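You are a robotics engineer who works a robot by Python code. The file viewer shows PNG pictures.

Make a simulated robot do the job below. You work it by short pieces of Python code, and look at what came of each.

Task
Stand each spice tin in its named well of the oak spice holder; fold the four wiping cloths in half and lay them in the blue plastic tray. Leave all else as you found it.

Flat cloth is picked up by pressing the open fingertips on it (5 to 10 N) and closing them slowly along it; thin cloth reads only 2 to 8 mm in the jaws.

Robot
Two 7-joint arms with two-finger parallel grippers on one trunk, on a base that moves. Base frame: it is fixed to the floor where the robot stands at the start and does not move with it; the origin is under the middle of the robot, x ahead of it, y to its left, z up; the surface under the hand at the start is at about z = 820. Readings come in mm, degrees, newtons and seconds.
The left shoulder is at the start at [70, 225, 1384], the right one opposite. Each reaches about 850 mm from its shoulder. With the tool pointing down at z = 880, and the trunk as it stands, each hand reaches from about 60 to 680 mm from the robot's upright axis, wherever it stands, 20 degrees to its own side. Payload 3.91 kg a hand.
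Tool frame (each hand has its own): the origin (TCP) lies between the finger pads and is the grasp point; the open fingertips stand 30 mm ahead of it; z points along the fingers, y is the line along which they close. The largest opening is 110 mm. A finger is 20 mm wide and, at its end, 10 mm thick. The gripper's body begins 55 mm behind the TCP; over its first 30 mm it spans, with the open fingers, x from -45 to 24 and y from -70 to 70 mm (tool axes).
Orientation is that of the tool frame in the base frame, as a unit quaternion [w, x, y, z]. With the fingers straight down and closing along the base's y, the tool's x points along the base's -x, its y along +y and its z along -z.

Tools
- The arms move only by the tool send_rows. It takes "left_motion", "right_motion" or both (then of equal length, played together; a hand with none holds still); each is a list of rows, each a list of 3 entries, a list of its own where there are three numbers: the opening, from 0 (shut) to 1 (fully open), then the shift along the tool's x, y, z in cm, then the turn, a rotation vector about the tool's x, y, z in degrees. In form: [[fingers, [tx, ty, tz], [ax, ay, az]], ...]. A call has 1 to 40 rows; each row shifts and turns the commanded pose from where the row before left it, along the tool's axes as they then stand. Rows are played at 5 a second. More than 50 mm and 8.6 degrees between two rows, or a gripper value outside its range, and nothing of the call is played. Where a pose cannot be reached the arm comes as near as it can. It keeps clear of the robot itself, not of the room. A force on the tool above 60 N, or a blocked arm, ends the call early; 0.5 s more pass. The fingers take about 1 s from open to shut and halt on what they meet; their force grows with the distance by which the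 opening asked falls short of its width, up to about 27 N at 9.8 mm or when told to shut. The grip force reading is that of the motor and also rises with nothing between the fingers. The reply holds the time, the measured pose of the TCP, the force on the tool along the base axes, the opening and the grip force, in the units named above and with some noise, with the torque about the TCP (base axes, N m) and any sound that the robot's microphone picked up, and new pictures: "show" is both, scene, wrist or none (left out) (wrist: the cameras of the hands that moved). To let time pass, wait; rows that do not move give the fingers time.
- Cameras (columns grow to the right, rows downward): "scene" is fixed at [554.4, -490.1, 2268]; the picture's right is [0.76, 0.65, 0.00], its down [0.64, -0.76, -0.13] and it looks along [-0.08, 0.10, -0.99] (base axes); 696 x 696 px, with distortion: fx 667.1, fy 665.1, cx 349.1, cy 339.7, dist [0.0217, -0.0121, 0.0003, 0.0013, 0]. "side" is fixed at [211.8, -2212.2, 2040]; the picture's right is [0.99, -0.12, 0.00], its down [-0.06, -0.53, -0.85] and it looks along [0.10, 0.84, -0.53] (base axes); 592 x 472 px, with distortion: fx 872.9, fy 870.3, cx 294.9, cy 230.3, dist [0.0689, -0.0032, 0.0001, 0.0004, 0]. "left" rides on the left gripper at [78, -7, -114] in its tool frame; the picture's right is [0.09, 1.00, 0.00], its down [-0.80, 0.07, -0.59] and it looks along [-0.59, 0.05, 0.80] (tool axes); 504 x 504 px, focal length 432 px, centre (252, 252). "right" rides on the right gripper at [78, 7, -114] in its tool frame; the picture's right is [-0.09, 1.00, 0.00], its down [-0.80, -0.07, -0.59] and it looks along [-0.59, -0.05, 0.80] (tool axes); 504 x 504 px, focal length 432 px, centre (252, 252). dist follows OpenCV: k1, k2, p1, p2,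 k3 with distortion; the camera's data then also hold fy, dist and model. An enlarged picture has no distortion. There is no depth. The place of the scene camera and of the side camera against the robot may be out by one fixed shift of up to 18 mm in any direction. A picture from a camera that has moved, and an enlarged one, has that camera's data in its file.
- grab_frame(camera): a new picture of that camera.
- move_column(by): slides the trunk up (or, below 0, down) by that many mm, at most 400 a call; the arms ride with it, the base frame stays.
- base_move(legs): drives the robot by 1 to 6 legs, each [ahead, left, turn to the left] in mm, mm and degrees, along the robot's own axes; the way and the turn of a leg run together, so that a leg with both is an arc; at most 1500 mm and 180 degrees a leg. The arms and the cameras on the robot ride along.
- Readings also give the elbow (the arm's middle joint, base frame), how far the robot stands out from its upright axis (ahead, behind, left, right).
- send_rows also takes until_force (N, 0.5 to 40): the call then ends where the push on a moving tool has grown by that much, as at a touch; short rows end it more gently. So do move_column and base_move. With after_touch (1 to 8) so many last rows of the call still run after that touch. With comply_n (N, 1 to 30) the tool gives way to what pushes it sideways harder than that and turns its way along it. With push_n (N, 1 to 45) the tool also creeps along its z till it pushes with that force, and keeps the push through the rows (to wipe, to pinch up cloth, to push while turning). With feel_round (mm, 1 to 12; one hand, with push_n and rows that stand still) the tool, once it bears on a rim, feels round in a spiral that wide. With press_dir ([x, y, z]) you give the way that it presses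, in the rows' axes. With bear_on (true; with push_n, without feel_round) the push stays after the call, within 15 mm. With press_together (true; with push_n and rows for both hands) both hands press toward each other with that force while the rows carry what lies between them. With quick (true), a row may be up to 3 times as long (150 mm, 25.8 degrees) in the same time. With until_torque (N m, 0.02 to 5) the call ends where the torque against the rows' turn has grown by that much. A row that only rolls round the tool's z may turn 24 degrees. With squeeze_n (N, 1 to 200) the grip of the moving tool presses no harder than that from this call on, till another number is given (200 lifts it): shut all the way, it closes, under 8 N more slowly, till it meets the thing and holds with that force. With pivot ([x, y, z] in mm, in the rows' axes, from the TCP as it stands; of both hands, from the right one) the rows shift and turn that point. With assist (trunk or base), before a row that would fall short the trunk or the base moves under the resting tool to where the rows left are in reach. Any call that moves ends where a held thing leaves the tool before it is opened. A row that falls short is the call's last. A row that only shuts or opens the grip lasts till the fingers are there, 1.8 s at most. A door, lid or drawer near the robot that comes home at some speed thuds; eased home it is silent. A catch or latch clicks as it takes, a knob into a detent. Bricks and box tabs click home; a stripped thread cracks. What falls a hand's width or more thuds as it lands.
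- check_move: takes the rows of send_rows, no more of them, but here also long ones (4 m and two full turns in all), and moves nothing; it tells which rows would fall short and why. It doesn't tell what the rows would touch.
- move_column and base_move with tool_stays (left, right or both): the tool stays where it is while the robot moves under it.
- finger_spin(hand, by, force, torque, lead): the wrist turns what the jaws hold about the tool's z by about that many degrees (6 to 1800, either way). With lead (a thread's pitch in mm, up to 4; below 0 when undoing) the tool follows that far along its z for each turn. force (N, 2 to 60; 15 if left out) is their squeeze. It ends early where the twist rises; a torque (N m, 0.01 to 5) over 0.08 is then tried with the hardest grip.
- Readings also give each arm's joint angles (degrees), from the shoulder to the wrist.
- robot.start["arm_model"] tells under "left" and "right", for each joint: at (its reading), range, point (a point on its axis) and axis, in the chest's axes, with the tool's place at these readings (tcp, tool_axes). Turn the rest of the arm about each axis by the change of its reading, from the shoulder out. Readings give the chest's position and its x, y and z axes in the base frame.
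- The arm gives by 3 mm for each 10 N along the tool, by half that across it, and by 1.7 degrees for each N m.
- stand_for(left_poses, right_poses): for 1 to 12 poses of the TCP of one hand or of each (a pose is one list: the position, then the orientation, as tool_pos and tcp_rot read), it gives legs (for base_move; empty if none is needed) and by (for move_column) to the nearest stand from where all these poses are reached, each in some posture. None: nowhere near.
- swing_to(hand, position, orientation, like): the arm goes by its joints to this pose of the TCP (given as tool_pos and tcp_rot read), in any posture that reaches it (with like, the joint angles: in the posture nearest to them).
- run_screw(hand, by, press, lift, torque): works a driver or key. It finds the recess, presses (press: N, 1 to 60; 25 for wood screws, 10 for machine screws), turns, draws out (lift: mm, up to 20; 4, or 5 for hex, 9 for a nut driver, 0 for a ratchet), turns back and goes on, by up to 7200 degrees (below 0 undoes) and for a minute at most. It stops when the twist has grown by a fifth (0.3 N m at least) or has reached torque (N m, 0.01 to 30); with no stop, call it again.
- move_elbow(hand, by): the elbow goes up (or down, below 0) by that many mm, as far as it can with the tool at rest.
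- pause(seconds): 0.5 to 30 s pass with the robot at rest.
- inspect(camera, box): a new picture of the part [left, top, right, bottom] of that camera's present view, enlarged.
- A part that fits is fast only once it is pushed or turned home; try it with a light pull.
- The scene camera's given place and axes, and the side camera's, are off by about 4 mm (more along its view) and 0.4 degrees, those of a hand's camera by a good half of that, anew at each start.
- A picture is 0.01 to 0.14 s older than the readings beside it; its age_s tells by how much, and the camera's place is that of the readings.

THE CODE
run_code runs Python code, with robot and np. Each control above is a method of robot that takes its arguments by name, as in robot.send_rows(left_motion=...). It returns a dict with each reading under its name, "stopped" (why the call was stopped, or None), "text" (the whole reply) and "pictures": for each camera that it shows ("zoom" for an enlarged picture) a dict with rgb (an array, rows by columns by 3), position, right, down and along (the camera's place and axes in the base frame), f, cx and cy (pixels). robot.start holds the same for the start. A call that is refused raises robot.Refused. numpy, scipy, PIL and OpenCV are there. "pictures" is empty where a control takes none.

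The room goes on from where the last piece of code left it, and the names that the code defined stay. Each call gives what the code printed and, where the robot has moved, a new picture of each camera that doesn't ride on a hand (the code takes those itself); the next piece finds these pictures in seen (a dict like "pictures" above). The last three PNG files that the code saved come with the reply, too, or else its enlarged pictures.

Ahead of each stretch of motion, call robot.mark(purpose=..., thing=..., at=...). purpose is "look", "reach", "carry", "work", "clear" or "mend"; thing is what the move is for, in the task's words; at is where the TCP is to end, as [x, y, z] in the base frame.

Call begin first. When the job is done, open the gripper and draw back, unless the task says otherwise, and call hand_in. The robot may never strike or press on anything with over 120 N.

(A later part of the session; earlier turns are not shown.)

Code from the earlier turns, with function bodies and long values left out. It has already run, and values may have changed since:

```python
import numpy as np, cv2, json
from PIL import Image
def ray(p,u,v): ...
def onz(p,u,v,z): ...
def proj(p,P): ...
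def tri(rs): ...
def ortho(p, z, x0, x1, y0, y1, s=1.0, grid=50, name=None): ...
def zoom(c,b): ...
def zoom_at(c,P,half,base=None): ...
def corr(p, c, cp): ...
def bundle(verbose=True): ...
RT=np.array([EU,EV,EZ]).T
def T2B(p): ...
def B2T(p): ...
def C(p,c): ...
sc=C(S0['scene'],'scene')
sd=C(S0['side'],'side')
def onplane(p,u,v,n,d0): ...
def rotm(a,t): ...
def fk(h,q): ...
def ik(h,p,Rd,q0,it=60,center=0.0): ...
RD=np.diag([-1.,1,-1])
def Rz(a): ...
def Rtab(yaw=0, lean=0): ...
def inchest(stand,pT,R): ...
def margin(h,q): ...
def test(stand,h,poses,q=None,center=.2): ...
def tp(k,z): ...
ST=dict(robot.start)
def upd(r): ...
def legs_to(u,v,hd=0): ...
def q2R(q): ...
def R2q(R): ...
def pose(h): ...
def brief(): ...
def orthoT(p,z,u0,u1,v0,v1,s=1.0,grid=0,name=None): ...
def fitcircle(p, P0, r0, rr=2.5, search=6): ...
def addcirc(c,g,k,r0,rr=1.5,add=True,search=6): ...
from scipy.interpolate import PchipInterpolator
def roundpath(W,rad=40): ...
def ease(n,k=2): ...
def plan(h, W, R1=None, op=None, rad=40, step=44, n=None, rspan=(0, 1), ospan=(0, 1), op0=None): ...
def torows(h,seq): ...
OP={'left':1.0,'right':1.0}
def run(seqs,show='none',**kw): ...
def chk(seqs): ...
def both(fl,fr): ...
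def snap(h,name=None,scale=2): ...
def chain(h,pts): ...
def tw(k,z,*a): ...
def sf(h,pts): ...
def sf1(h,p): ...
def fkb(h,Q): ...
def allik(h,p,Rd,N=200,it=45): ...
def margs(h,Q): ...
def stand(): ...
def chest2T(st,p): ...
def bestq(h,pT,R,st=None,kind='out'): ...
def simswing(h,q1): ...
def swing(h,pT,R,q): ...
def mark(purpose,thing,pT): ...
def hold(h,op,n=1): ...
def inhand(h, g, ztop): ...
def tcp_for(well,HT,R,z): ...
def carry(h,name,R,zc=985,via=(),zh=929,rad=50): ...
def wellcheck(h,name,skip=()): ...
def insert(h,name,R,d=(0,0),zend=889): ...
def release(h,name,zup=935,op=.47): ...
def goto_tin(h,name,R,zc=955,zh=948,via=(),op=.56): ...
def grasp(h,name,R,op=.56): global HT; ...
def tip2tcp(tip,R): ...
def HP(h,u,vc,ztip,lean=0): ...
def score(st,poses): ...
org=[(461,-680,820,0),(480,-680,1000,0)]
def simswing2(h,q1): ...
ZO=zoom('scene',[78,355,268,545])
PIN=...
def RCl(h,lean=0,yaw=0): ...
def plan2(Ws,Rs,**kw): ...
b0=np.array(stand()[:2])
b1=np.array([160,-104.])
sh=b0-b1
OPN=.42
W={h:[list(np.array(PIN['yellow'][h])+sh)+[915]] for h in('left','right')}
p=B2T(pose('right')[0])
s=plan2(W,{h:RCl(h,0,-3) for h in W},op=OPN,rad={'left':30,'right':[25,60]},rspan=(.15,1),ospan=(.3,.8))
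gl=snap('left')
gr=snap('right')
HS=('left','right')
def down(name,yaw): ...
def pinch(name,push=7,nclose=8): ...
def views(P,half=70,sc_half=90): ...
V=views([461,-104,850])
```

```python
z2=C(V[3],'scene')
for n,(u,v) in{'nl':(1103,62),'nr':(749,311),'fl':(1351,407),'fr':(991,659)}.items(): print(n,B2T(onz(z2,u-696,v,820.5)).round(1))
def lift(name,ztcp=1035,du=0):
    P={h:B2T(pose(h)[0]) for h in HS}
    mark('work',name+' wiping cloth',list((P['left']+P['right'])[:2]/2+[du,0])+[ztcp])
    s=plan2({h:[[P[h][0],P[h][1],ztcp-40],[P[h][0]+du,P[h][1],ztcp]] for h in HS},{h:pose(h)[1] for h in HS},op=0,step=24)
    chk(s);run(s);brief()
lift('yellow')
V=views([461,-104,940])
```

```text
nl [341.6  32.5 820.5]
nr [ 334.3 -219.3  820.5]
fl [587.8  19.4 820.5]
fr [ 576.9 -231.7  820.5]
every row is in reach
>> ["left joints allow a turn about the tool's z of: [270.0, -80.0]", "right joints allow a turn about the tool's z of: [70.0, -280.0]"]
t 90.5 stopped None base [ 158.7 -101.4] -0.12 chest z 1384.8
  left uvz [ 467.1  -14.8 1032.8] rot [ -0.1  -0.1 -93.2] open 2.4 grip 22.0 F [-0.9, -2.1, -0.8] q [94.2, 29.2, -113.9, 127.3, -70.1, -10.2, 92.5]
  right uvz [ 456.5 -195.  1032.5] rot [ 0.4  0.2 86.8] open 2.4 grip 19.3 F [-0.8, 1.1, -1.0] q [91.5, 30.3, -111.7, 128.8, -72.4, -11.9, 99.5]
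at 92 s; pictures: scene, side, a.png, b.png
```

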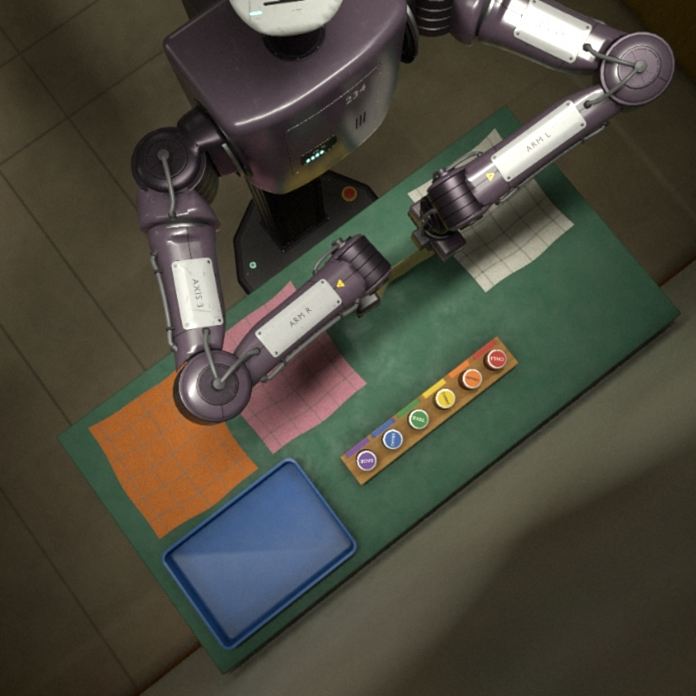

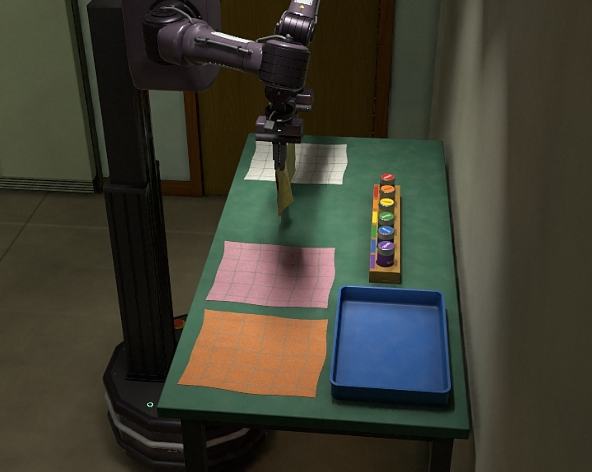

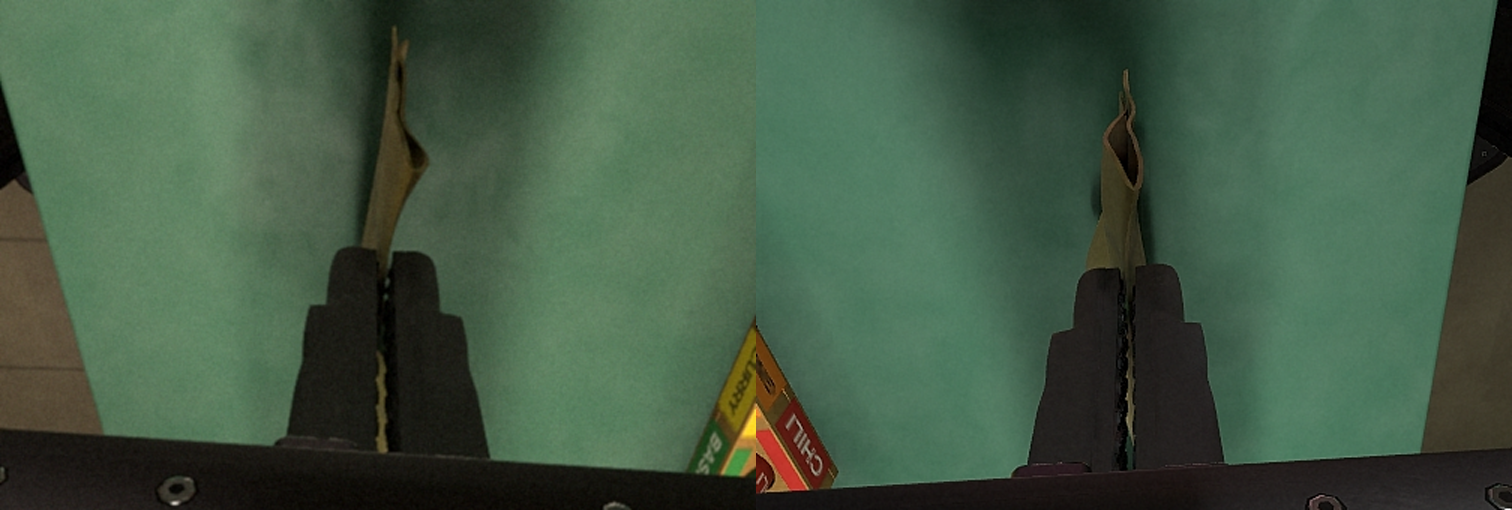

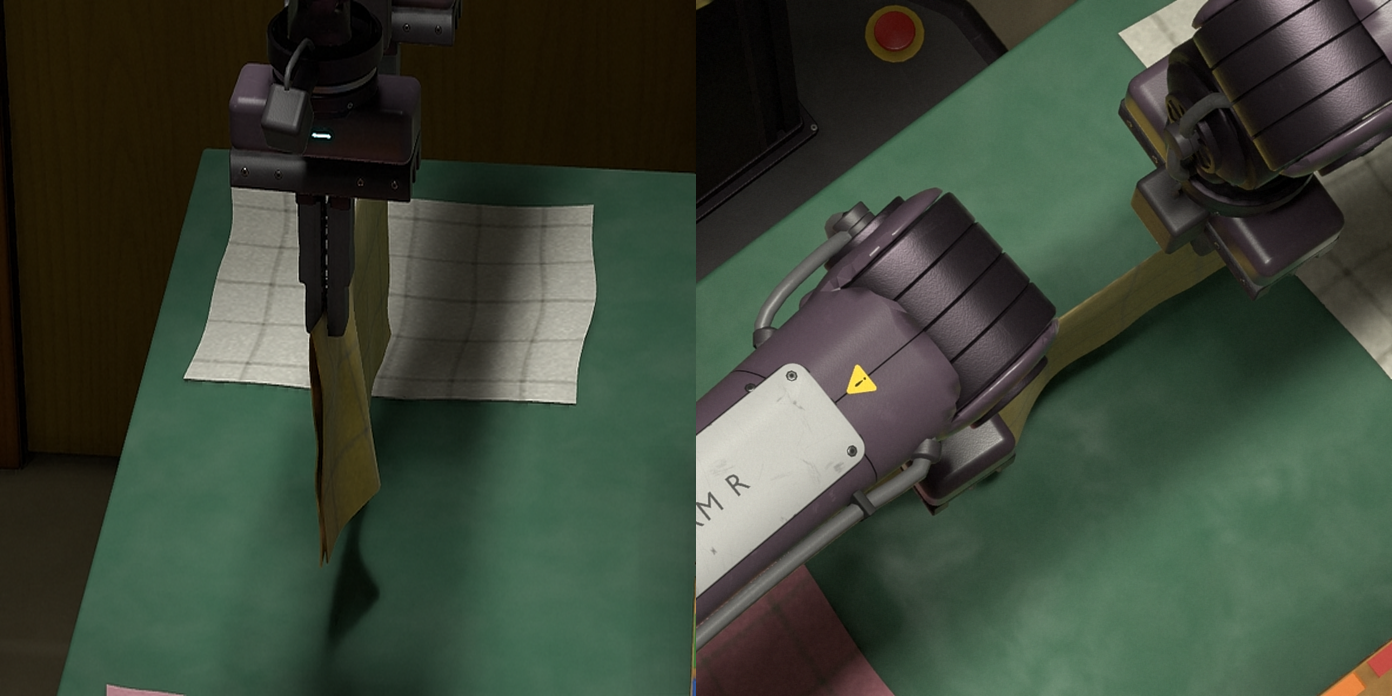

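```python
for u,v in[(230,205),(232,165),(246,243),(275,271),(397,176),(385,146),(357,119),(320,113)]:
    P=onz(sc,u,v,262);print(P.round(),np.hypot(P[0],P[1]).round())
D=90
tray=[(620,-650,1005,10),(835,-650,1000,20),(835,-650,945,20),(680,-650,835,25)]
for st in[(180,-505,-10,1385),(180,-505,0,1385)]:
    print(st,score(st,org+tray))
```

```text
[-162. -202.  262.] 259.0
[-242. -100.  262.] 262.0
[ -44. -262.  262.] 266.0
[  82. -272.  262.] 284.0
[177. 203. 262.] 269.0
[ 85. 255. 262.] 269.0
[-39. 267. 262.] 270.0
[-142.  207.  262.] 251.0
(180, -505, -10, 1385) [[15, 17, 15, 17, 22, 39], [28, 10, 16, 23, 27, 50]]
(180, -505, 0, 1385) [[13, 16, 15, 10, 11, 29], [35, 7, 14, 23, 27, 53]]
at 92 s; pictures: none, as the robot has not moved
```

```python
TS=(180,-503,-10)
mark('carry','yellow wiping cloth',[690,-650,860])
r=upd(robot.base_move(legs=legs_to(*TS)));brief()
def laypath(u_td=836,zfloor=824,hang=122,u_end=686,ztip_end=834,vc=-650,zhi=1003):
    # fingertip path (u,z,lean)
    pass
def seq_tip(keys,n_each,op=0):
    pass
sep=np.linalg.norm(pose('left')[0]-pose('right')[0]);print(sep)
V=views([480,-570,940])
```

```text
t 94.5 stopped None base [ 177.6 -507.2] -10.42 chest z 1384.9
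  left uvz [ 498.7 -472.3 1032.1] rot [-1.000e-01 -1.000e-01 -1.033e+02] open 2.4 grip 22.6 F [-1.1, -1.0, -0.1] q [94.0, 29.3, -113.9, 127.3, -70.1, -10.4, 92.4]
  right uvz [ 456.1 -647.4 1032.4] rot [-0.3  0.1 76.7] open 2.4 grip 19.6 F [-1.2, 0.5, -0.9] q [91.5, 29.9, -111.8, 128.8, -72.6, -12.3, 99.9]
180.13897412831025
at 94 s; pictures: scene, side, a.png, b.png
```

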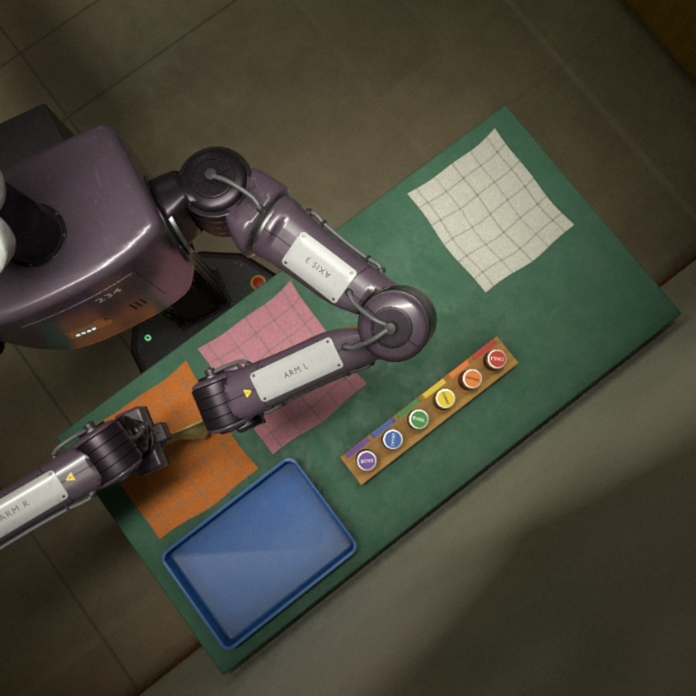

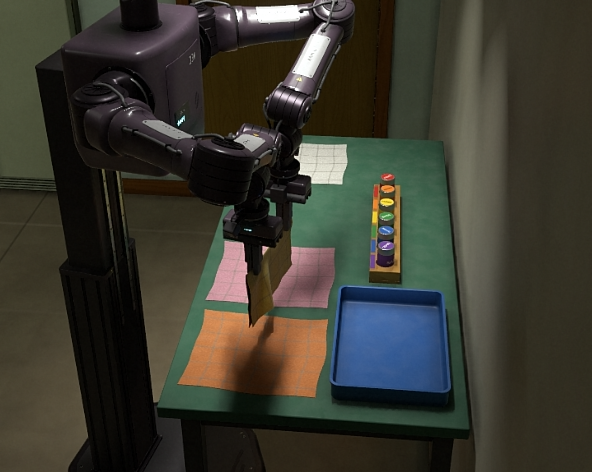

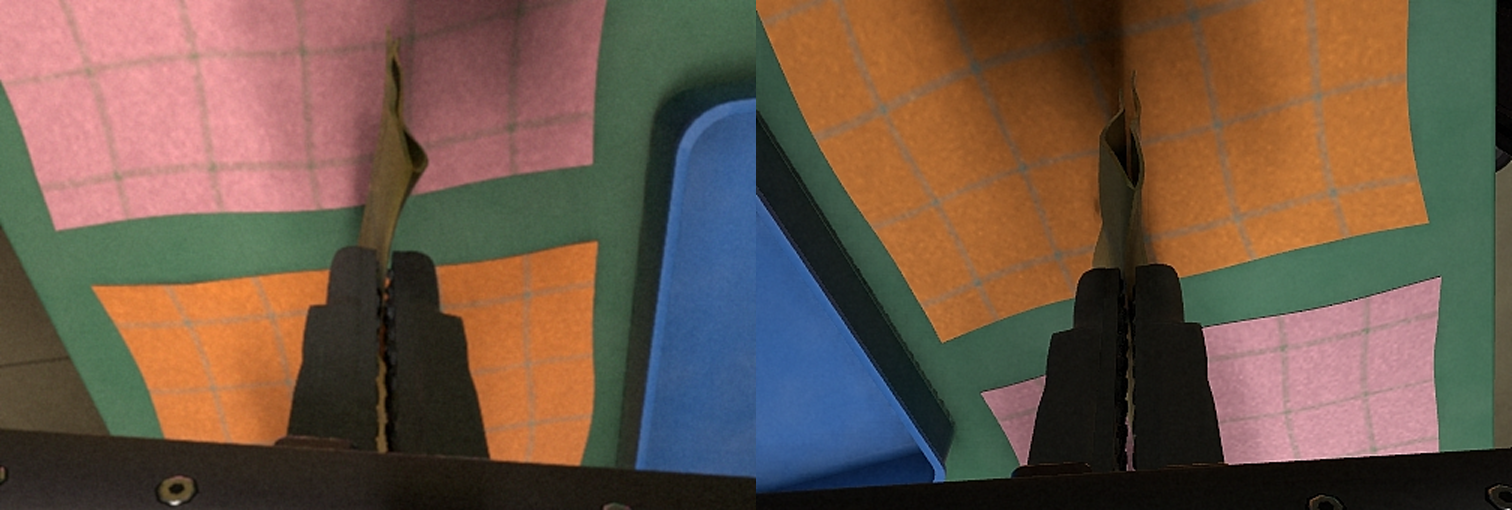

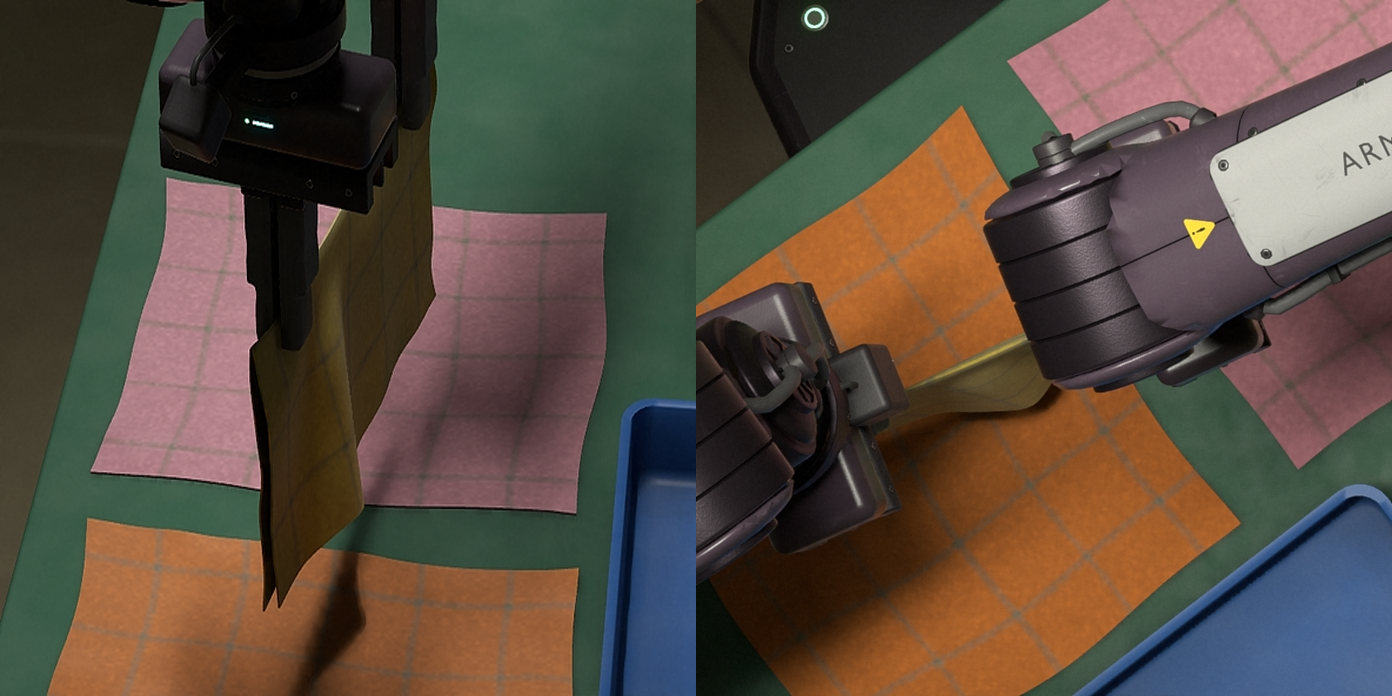

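```python
def pairstate():
    tips={h:B2T(pose(h)[0]+30*pose(h)[1][:,2]) for h in HS};d=tips['left']-tips['right']
    z=RT.T@(pose('left')[1][:,2]+pose('right')[1][:,2])/2
    return np.r_[(tips['left']+tips['right'])/2,np.degrees(np.arctan2(-d[0],d[1])),np.degrees(np.arctan2(z[0],-z[2]))],np.linalg.norm(d)
def pairseq(keys,step=30,op=0,sep=None,n=None,k=2):
    # keys: (u,v,ztip,yaw,lean) of the point midway between the two pairs of fingertips
    k0,s0=pairstate();sep=s0 if sep is None else sep
    K=np.array([k0]+[list(x) for x in keys],float)
    s=np.r_[0,np.cumsum(np.linalg.norm(np.diff(K*[1,1,1,2,2],axis=0),axis=1))]
    F=PchipInterpolator(s,K)
    if n is None:
        n=2
        while np.diff(np.r_[0,ease(n,k)]).max()*s[-1]>step: n+=1
    out={h:[] for h in HS}
    for f in ease(n,k):
        u,v,z,yaw,lean=F(f*s[-1])
        for h,sg in(('left',1),('right',-1)):
            R=RT@Rz(yaw)@rotm([0,1.,0],np.radians(-lean))@Rz(-90*sg)@RD
            tip=T2B(np.array([u,v,z])+Rz(yaw)@[0,sg*(s0+(sep-s0)*f)/2,0])
            out[h].append((op,tip-30*R[:,2],R))
    return out
print(pairstate())
s=pairseq([(570,-625,1003,-4,7),(680,-650,1003,0,14),(785,-650,985,0,20),(822,-650,956,0,22)],step=34,k=3)
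print(len(s['left']));chk(s)
run(s);brief();print(pairstate())
V=views([780,-650,900],half=85)
```

```text
(array([ 4.77455908e+02, -5.59960595e+02,  1.00225021e+03, -1.36696645e+01,
        3.94012831e-02]), np.float64(180.17044591361594))
14
every row is in reach
>> ["left joints allow a turn about the tool's z of: [260.0, -260.0]", "right joints allow a turn about the tool's z of: [280.0, -230.0]"]
t 98.3 stopped None base [ 177.6 -507.7] -10.42 chest z 1385.1
  left uvz [ 811.1 -563.1  983.6] rot [ 17.1 -17.2 -88.9] open 2.4 grip 22.0 F [0.5, -1.7, -0.5] q [87.8, 6.2, -120.0, 62.0, -54.1, -9.0, 69.8]
  right uvz [ 810.9 -742.6  983.5] rot [-17.1 -17.2  88.9] open 2.4 grip 19.5 F [-1.6, 0.1, -1.9] q [85.4, 17.7, -115.4, 61.2, -46.3, -4.7, 36.6]
(array([ 8.22154799e+02, -6.52849444e+02,  9.55707111e+02, -5.20346344e-02,
        2.18599068e+01]), np.float64(179.46003876170056))
at 100 s; pictures: scene, side, a.png, b.png
```

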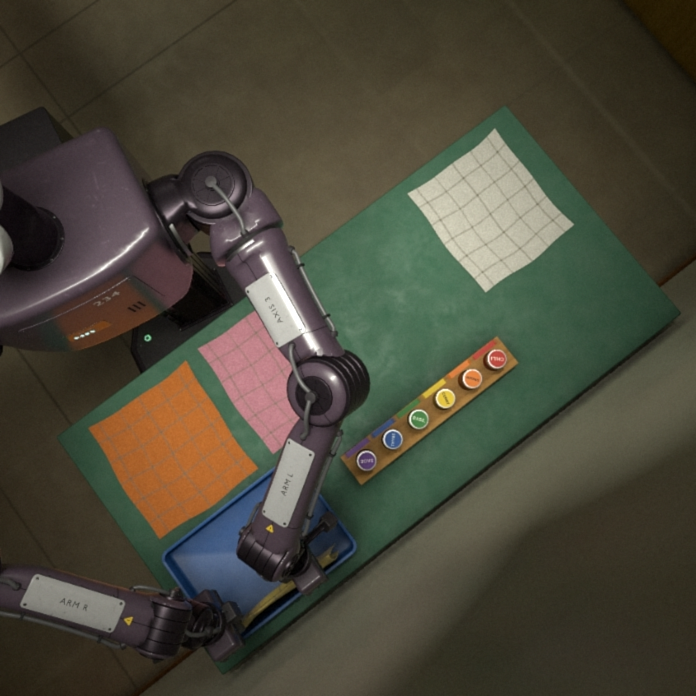

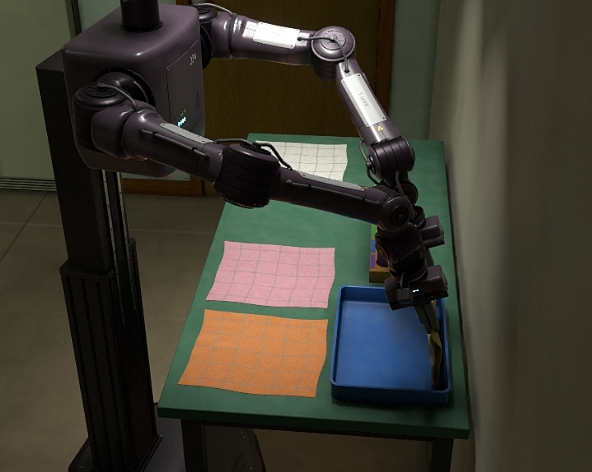

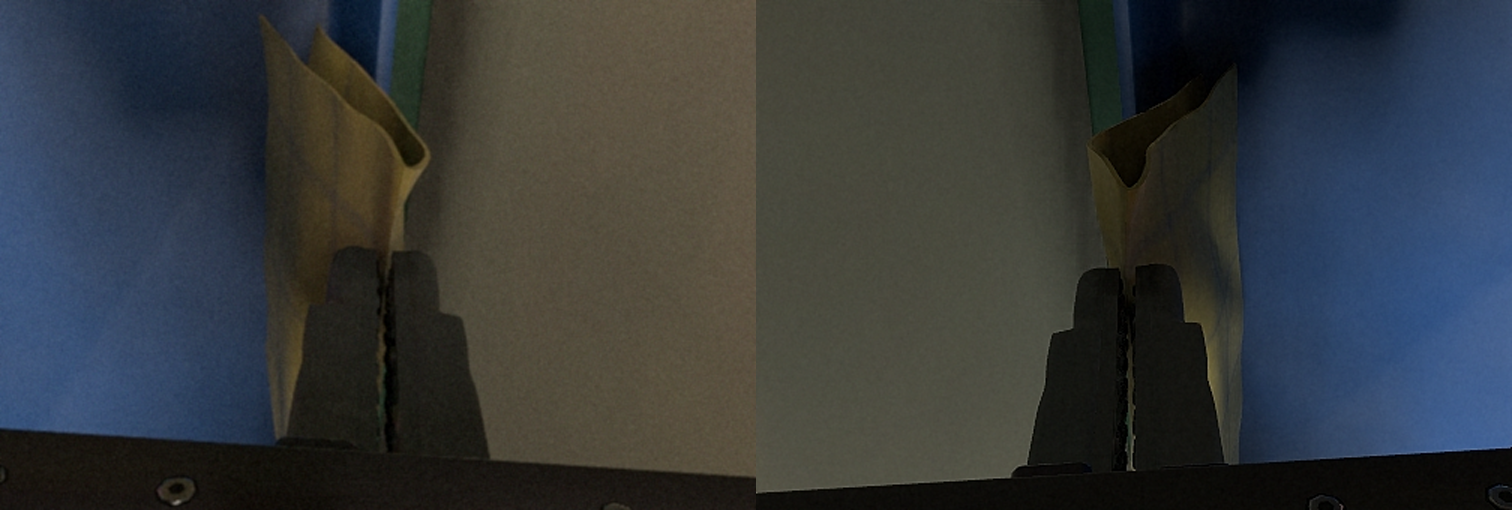

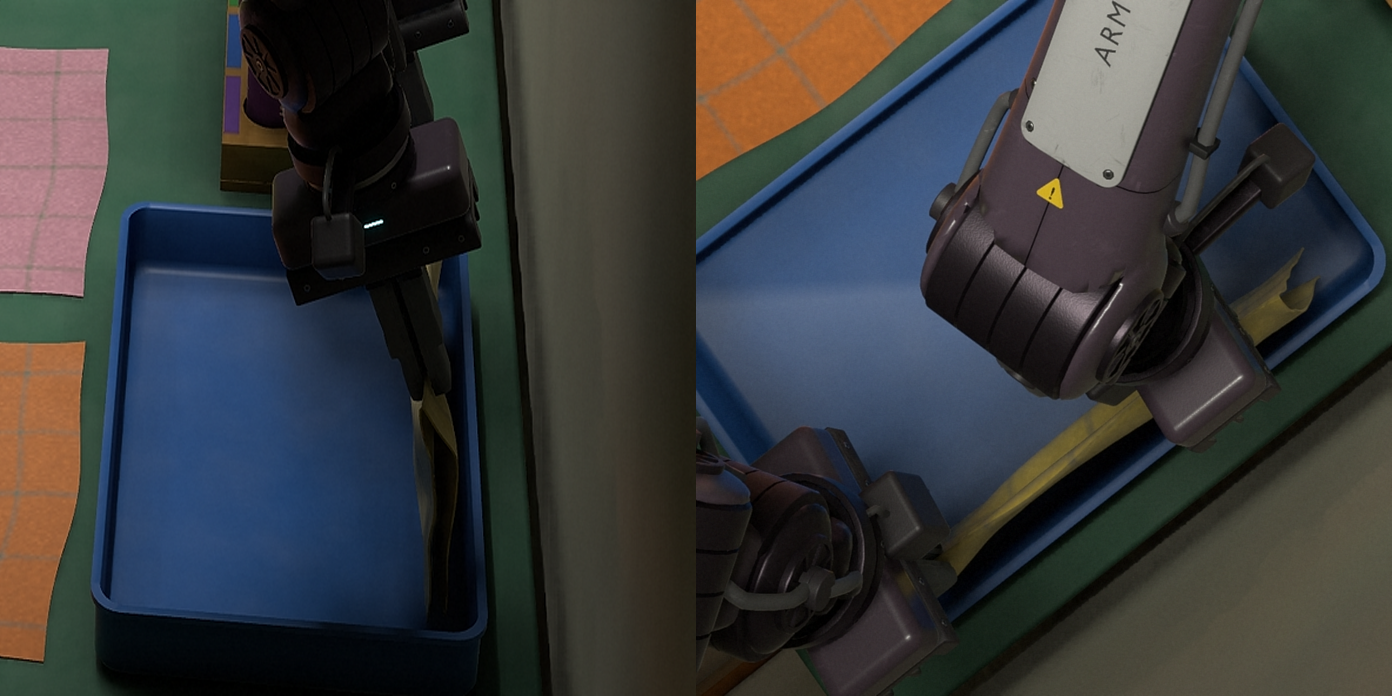

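```python
for a,b in(((260,14),(1303,247)),((319,26),(1317,277))):
    X,e=tri([ray(C(V[0],'left'),a[0]/1.5,a[1]/1.5),ray(C(V[3],'scene'),b[0]-696,b[1])]);print(B2T(X).round(1),np.round(e,1))
def lay(du=0,dz=0,vc=-651):
    s=pairseq([(803+du,vc,936+dz,0,23),(770+du,vc,912+dz,0,24),(731+du,vc,882+dz,0,26),(703+du,vc,854+dz,0,28),(690+du,vc,838+dz,0,28)],step=17,k=2)
    print(len(s['left']));chk(s);run(s);brief();print(pairstate())
lay()
V=views([730,-650,850],half=85)
```

```text
[ 829.4 -526.4  798. ] [0. 0.]
[ 841.9 -524.7  835.9] [0.6 0.6]
13
every row is in reach
>> ["left joints allow a turn about the tool's z of: [270.0, -260.0]", "right joints allow a turn about the tool's z of: [280.0, -220.0]"]
t 103.5 stopped None base [ 177.7 -507.7] -10.42 chest z 1384.4
  left uvz [ 675.6 -561.   864.9] rot [ 22.3 -21.8 -88.1] open 2.4 grip 22.6 F [0.6, -0.6, -0.7] q [73.2, 6.7, -124.3, 76.9, -47.3, -36.8, 80.9]
  right uvz [ 676.2 -739.4  864.1] rot [-21.8 -22.   87.8] open 2.4 grip 19.9 F [-1.4, 0.4, -1.7] q [74.4, 29.8, -125.3, 84.4, -23.5, -28.4, 37.5]
(array([ 6.90018090e+02, -6.50100331e+02,  8.38027011e+02,  1.64669015e-01,
        2.80619692e+01]), np.float64(178.53828737279397))
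at 103 s; pictures: scene, side, a.png, b.png
```

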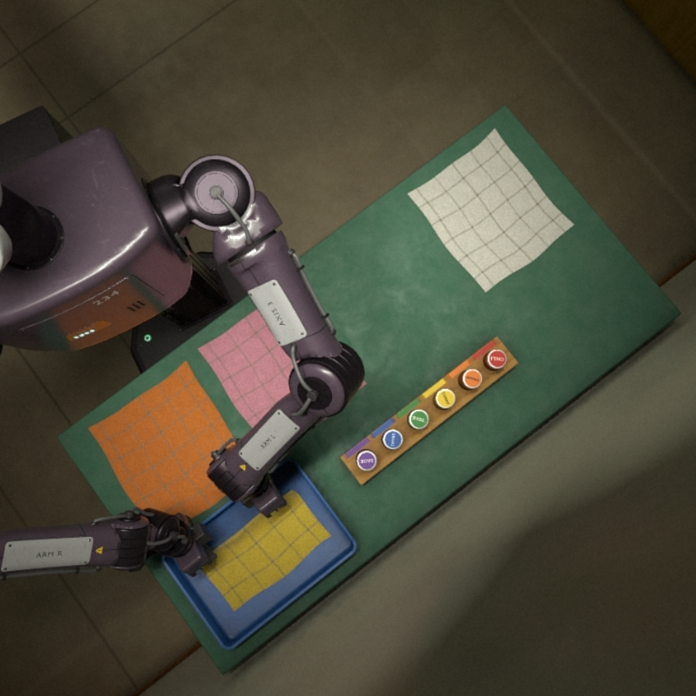

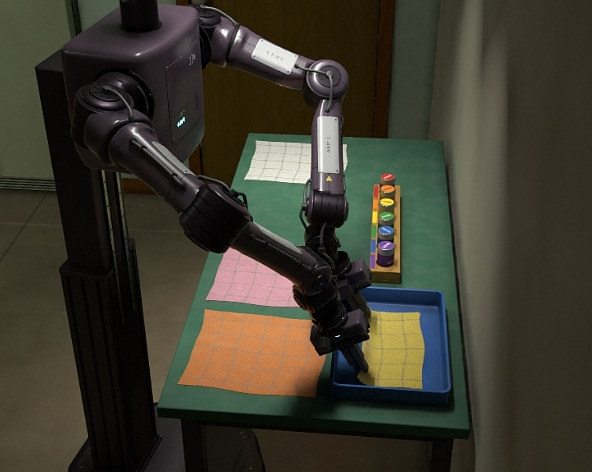

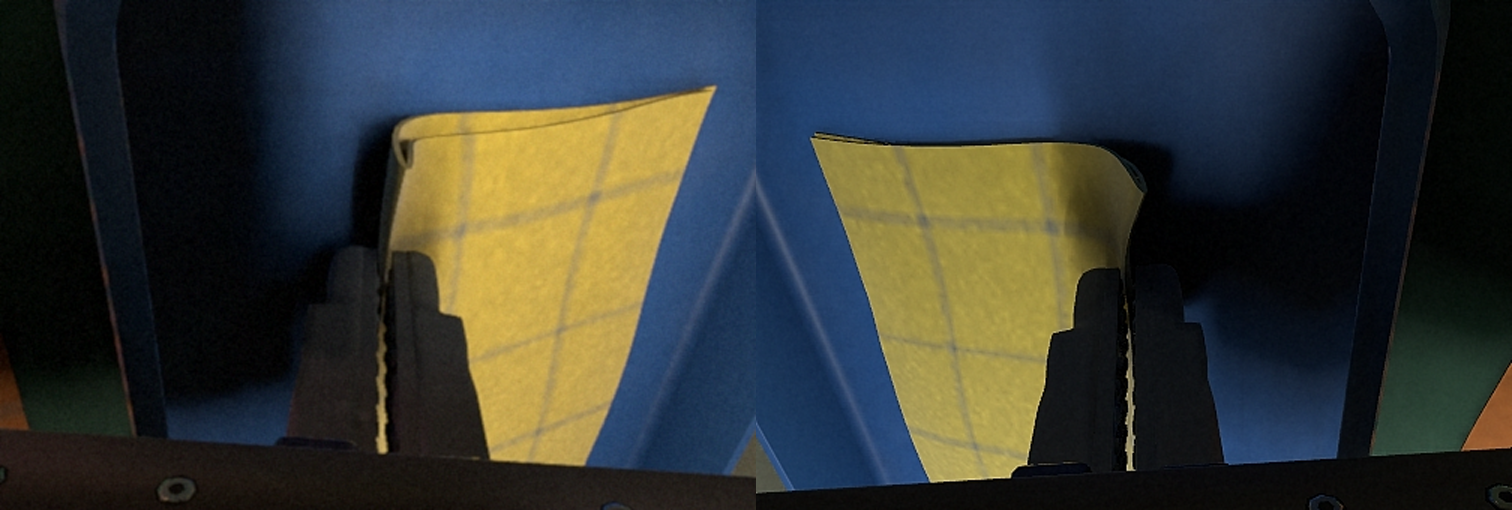

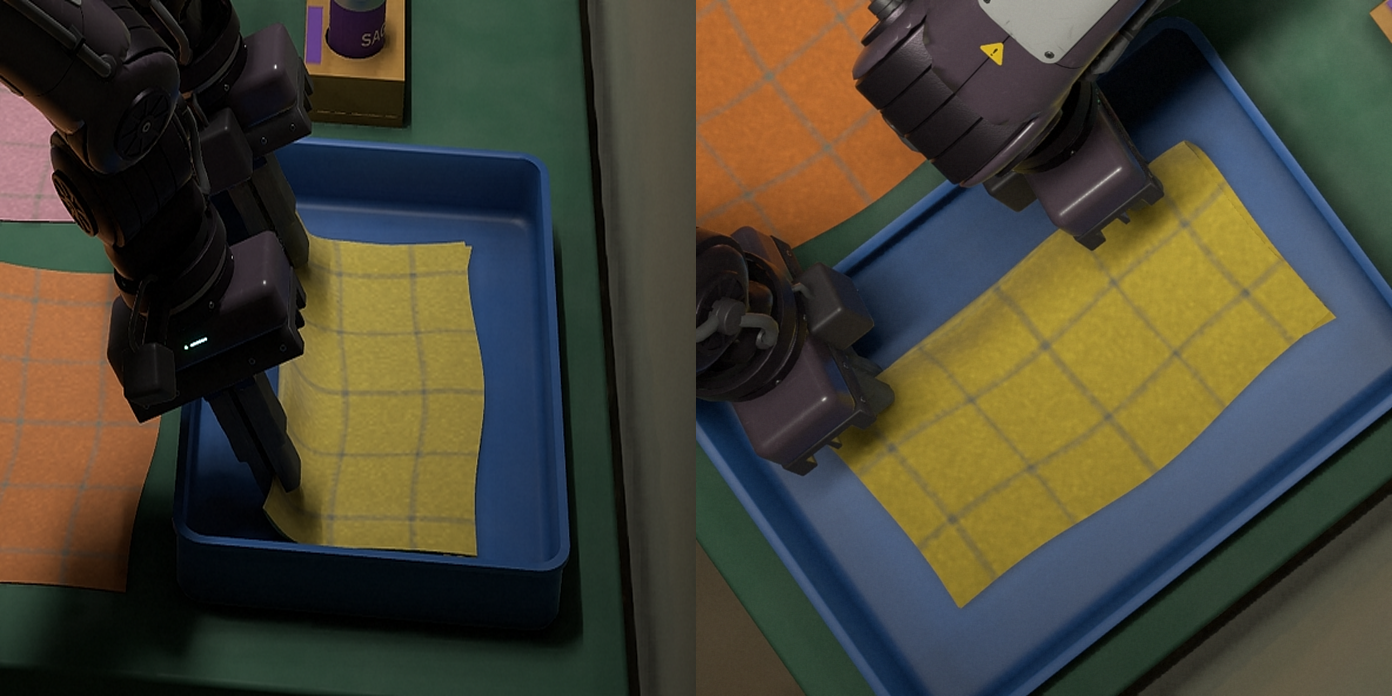

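```python
for z in(860,862,864):
    print(z,[B2T(onz(C(V[0],'left'),u/1.5,v/1.5,z)).round(1)[:2].tolist() for u,v in((118,100),(160,425))],[B2T(onz(C(V[1],'right'),(u-756)/1.5,v/1.5,z)).round(1)[:2].tolist() for u,v in((1386,80),(1338,450))])
print('floor',[B2T(tri([ray(C(V[i],h),a[0]/1.5,a[1]/1.5),ray(C(V[2],'side'),b[0]*V[2]['rgb'].shape[1]/696,b[1]*V[2]['rgb'].shape[0]/696),ray(C(V[3],'scene'),c[0]-696,c[1])])[0]).round(1) for i,h,a,b,c in[(0,'left',(716,87),(471,246),(1335,317)),(1,'right',(810-756,138),(476,555),(960,608))]])
```

```text
860 [[629.9, -509.1], [628.8, -569.2]] [[630.6, -796.9], [630.3, -726.5]]
862 [[629.6, -508.6], [628.5, -567.5]] [[630.2, -797.4], [630.0, -728.3]]
864 [[629.3, -508.1], [628.3, -565.8]] [[629.9, -797.8], [629.7, -730.2]]
floor [array([ 810.4, -520.8,  823.9]), array([ 808.4, -770.3,  826. ])]
at 103 s; pictures: none, as the robot has not moved
```

```python
def letgo(name,nxt,du=0,dz=0,op1=OPN,sep=180):
    k0,_=pairstate()
    mark('clear',name+' wiping cloth',[nxt[0],nxt[1],nxt[2]+30])
    run({h:hold(h,.15) for h in HS});print('open',ST['left_opening'],ST['right_opening'])
    u,v,z=k0[:3]
    s=pairseq([(u-10,v,z+11,0,28),(u-24,v,z+27,0,28),(u-45,v,z+60,0,25),(590,v+(nxt[1]-v)*.25,925,nxt[3]*.3,16),nxt],step=30,k=4,sep=sep)
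    n=len(s['left'])
    for h in HS:
        s[h]=[(.15 if i<6 else min(op1,.15+(op1-.15)*(i-5)/3),P,R) for i,(o,P,R) in enumerate(s[h])]
    print(n);chk(s);run(s);brief()
def ready(yaw,ahead=304,ztip=885):
    u,v,hd,_=stand();p=np.array([u,v,0])+Rz(hd)@[ahead,0,0];return (p[0],p[1],ztip,hd+yaw,0)
letgo('yellow',ready(-1.3))
V=views([745,-650,830],half=80,sc_half=100)
orthoT(C(V[3],'scene'),826,610,880,-835,-465,s=2.5,grid=20,name='a.png');
```

```text
>> ["left joints allow a turn about the tool's z of: [270.0, -260.0]", "right joints allow a turn about the tool's z of: [280.0, -220.0]"]
open 16.3 16.3
14
every row is in reach
>> ["left joints allow a turn about the tool's z of: [260.0, -100.0]", "right joints allow a turn about the tool's z of: [100.0, -270.0]"]
t 108.0 stopped None base [ 177.7 -507.7] -10.42 chest z 1384.8
  left uvz [ 494.6 -473.6  914.7] rot [  -0.    -0.8 -101.7] open 46.2 grip 0.0 F [1.8, -0.2, -1.0] q [76.1, 27.6, -119.3, 112.6, -60.0, -25.2, 80.1]
  right uvz [ 458.  -651.8  914.5] rot [-0.3 -0.4 78.3] open 45.9 grip 0.0 F [-0.8, -1.9, -1.6] q [73.8, 28.6, -116.9, 112.8, -62.3, -26.9, 82.4]
at 108 s; pictures: scene, side, b.png, a.png
```

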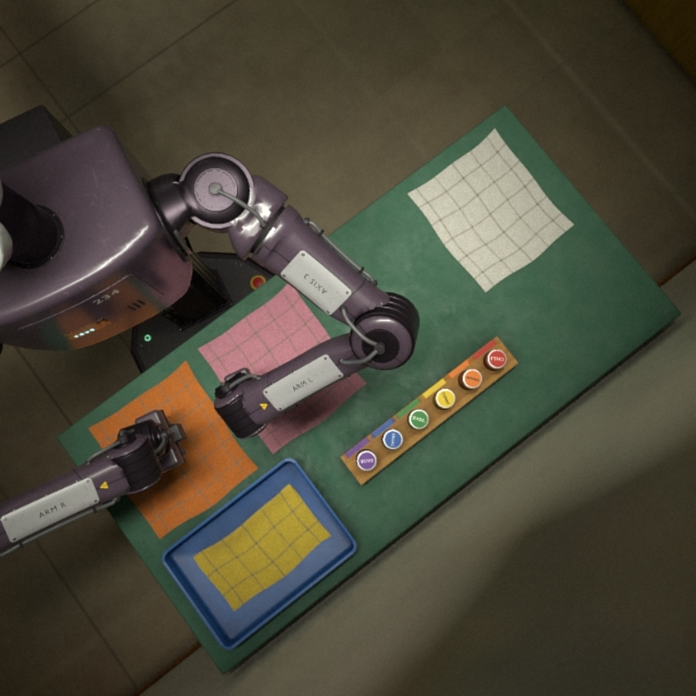

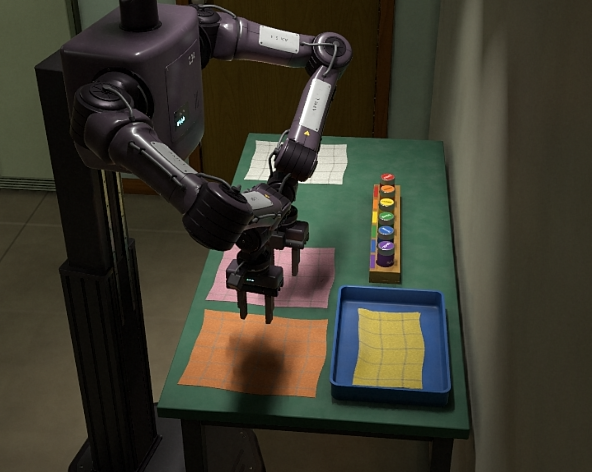

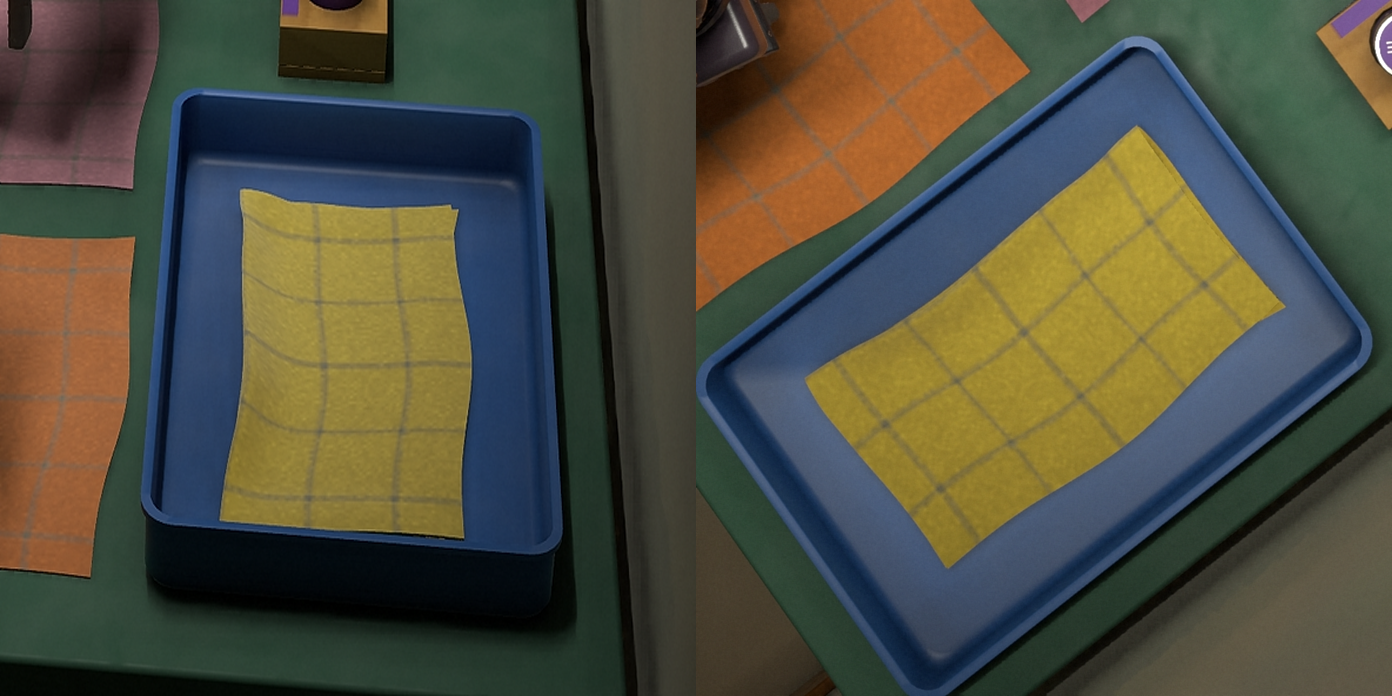

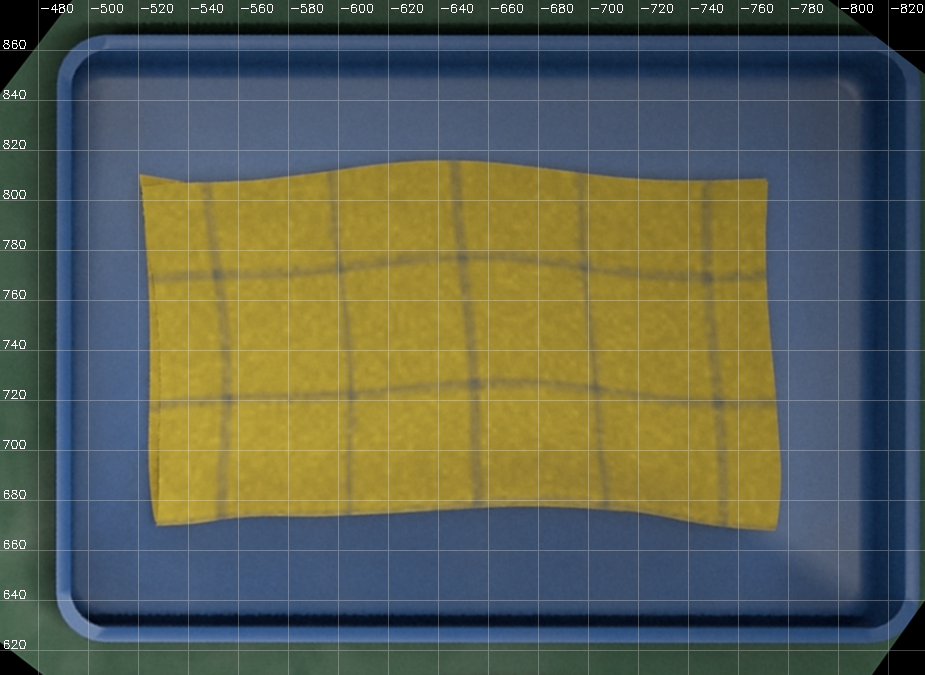

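```python
def edges(z,cam,box,zc=820.5):
    # near and far edge of a cloth at given v's, from an ortho picture
    pass
zo=C(ZO,'scene')
def midline(p,vs,test):
    out=[]
    for v in vs:
        im=orthoT(p,820.5,295,620,v-3,v+3,s=4).astype(float).mean(1);m=test(im);i=np.where(m)[0]
        out.append((v,620-i.min()/4,620-i.max()/4,620-(i.min()+i.max())/8))
    return out
warm=lambda im: im[:,0]>im[:,1]*1.02
print(midline(zo,[-570,-595,-620,-750,-775,-795],warm))
s=pairseq([(468,-660,880,-5,0),(462.5,-685,850,-3,0),(462.5,-685,824,-3,0)],step=30,op=OPN,sep=180)
t={h:s[h]+[(0,s[h][-1][1]+[0,0,dz],s[h][-1][2]) for dz in(45,90,135,180)] for h in HS}
chk(t)
```

```text
[(-570, np.float64(605.25), np.float64(325.25), np.float64(465.25)), (-595, np.float64(605.0), np.float64(328.0), np.float64(466.5)), (-620, np.float64(605.5), np.float64(328.25), np.float64(466.875)), (-750, np.float64(599.5), np.float64(321.25), np.float64(460.375)), (-775, np.float64(597.25), np.float64(317.75), np.float64(457.5)), (-795, np.float64(597.0), np.float64(314.25), np.float64(455.625))]
every row is in reach
at 108 s; pictures: scene, side
```

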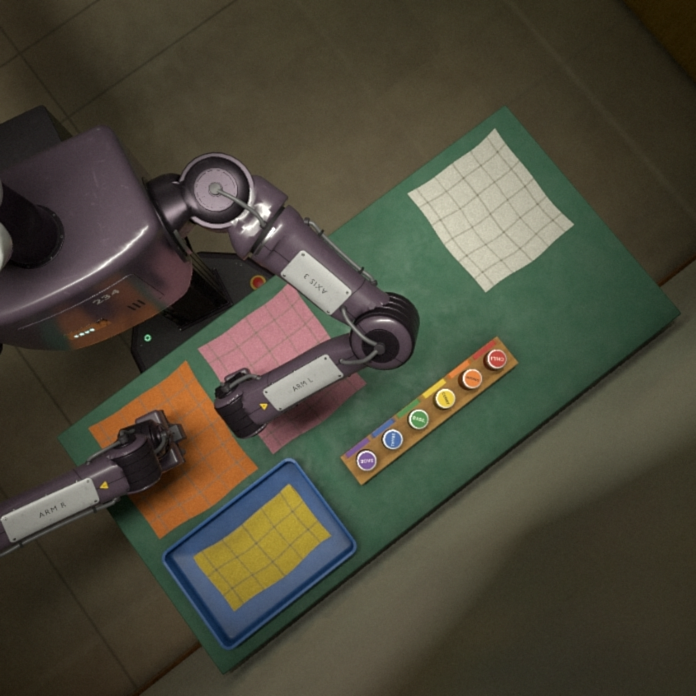

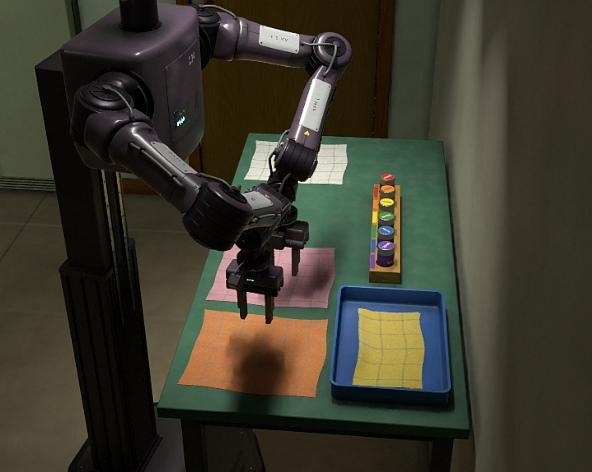

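```python
PIN['orange']={'left':(466.5,-595),'right':(457.5,-775)}
mark('reach','orange wiping cloth',[462,-685,851])
s=pairseq([(467,-660,878,-5,0),(462,-685,848,-2.9,0),(462,-685,824.5,-2.9,0)],step=28,op=OPN,sep=180.2,k=3)
run(s);brief();print(pairstate())
pinch('orange')
V=views([461,-685,850])
```

```text
>> ["left joints allow a turn about the tool's z of: [290.0, -270.0]", "right joints allow a turn about the tool's z of: [140.0, -230.0]"]
t 110.9 stopped None base [ 177.6 -507.7] -10.42 chest z 1384.5
  left uvz [ 466.8 -595.8  854.3] rot [  0.2   0.7 -92.8] open 46.2 grip 0.1 F [-0.1, 2.7, -1.1] q [64.7, 2.4, -116.4, 86.6, -61.6, -23.6, 91.8]
  right uvz [ 457.  -774.8  854.7] rot [ 0.1  0.3 87.1] open 45.9 grip 0.1 F [-0.3, -0.6, -1.2] q [70.3, 47.0, -122.8, 105.9, -46.6, -24.8, 45.7]
(array([ 4.61749168e+02, -6.85160285e+02,  8.24501020e+02, -3.10098065e+00,
       -2.63011539e-01]), np.float64(179.60634171843694))
["left joints allow a turn about the tool's z of: [280.0, -270.0]", "right joints allow a turn about the tool's z of: [140.0, -230.0]"]
t 115.6 stopped None base [ 177.7 -507.7] -10.42 chest z 1384.6
  left uvz [ 466.2 -595.9  851.4] rot [  0.2   0.3 -92.8] open 2.4 grip 22.7 F [0.0, 2.1, 4.6] q [64.2, 2.3, -116.4, 86.0, -61.1, -23.9, 91.1]
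  right uvz [ 457.5 -774.1  851.5] rot [-0.   0.1 87.2] open 2.4 grip 24.6 F [-0.5, -2.3, 10.2] q [69.6, 46.7, -122.5, 105.0, -46.2, -24.7, 45.1]
at 116 s; pictures: scene, side, a.png, b.png
```

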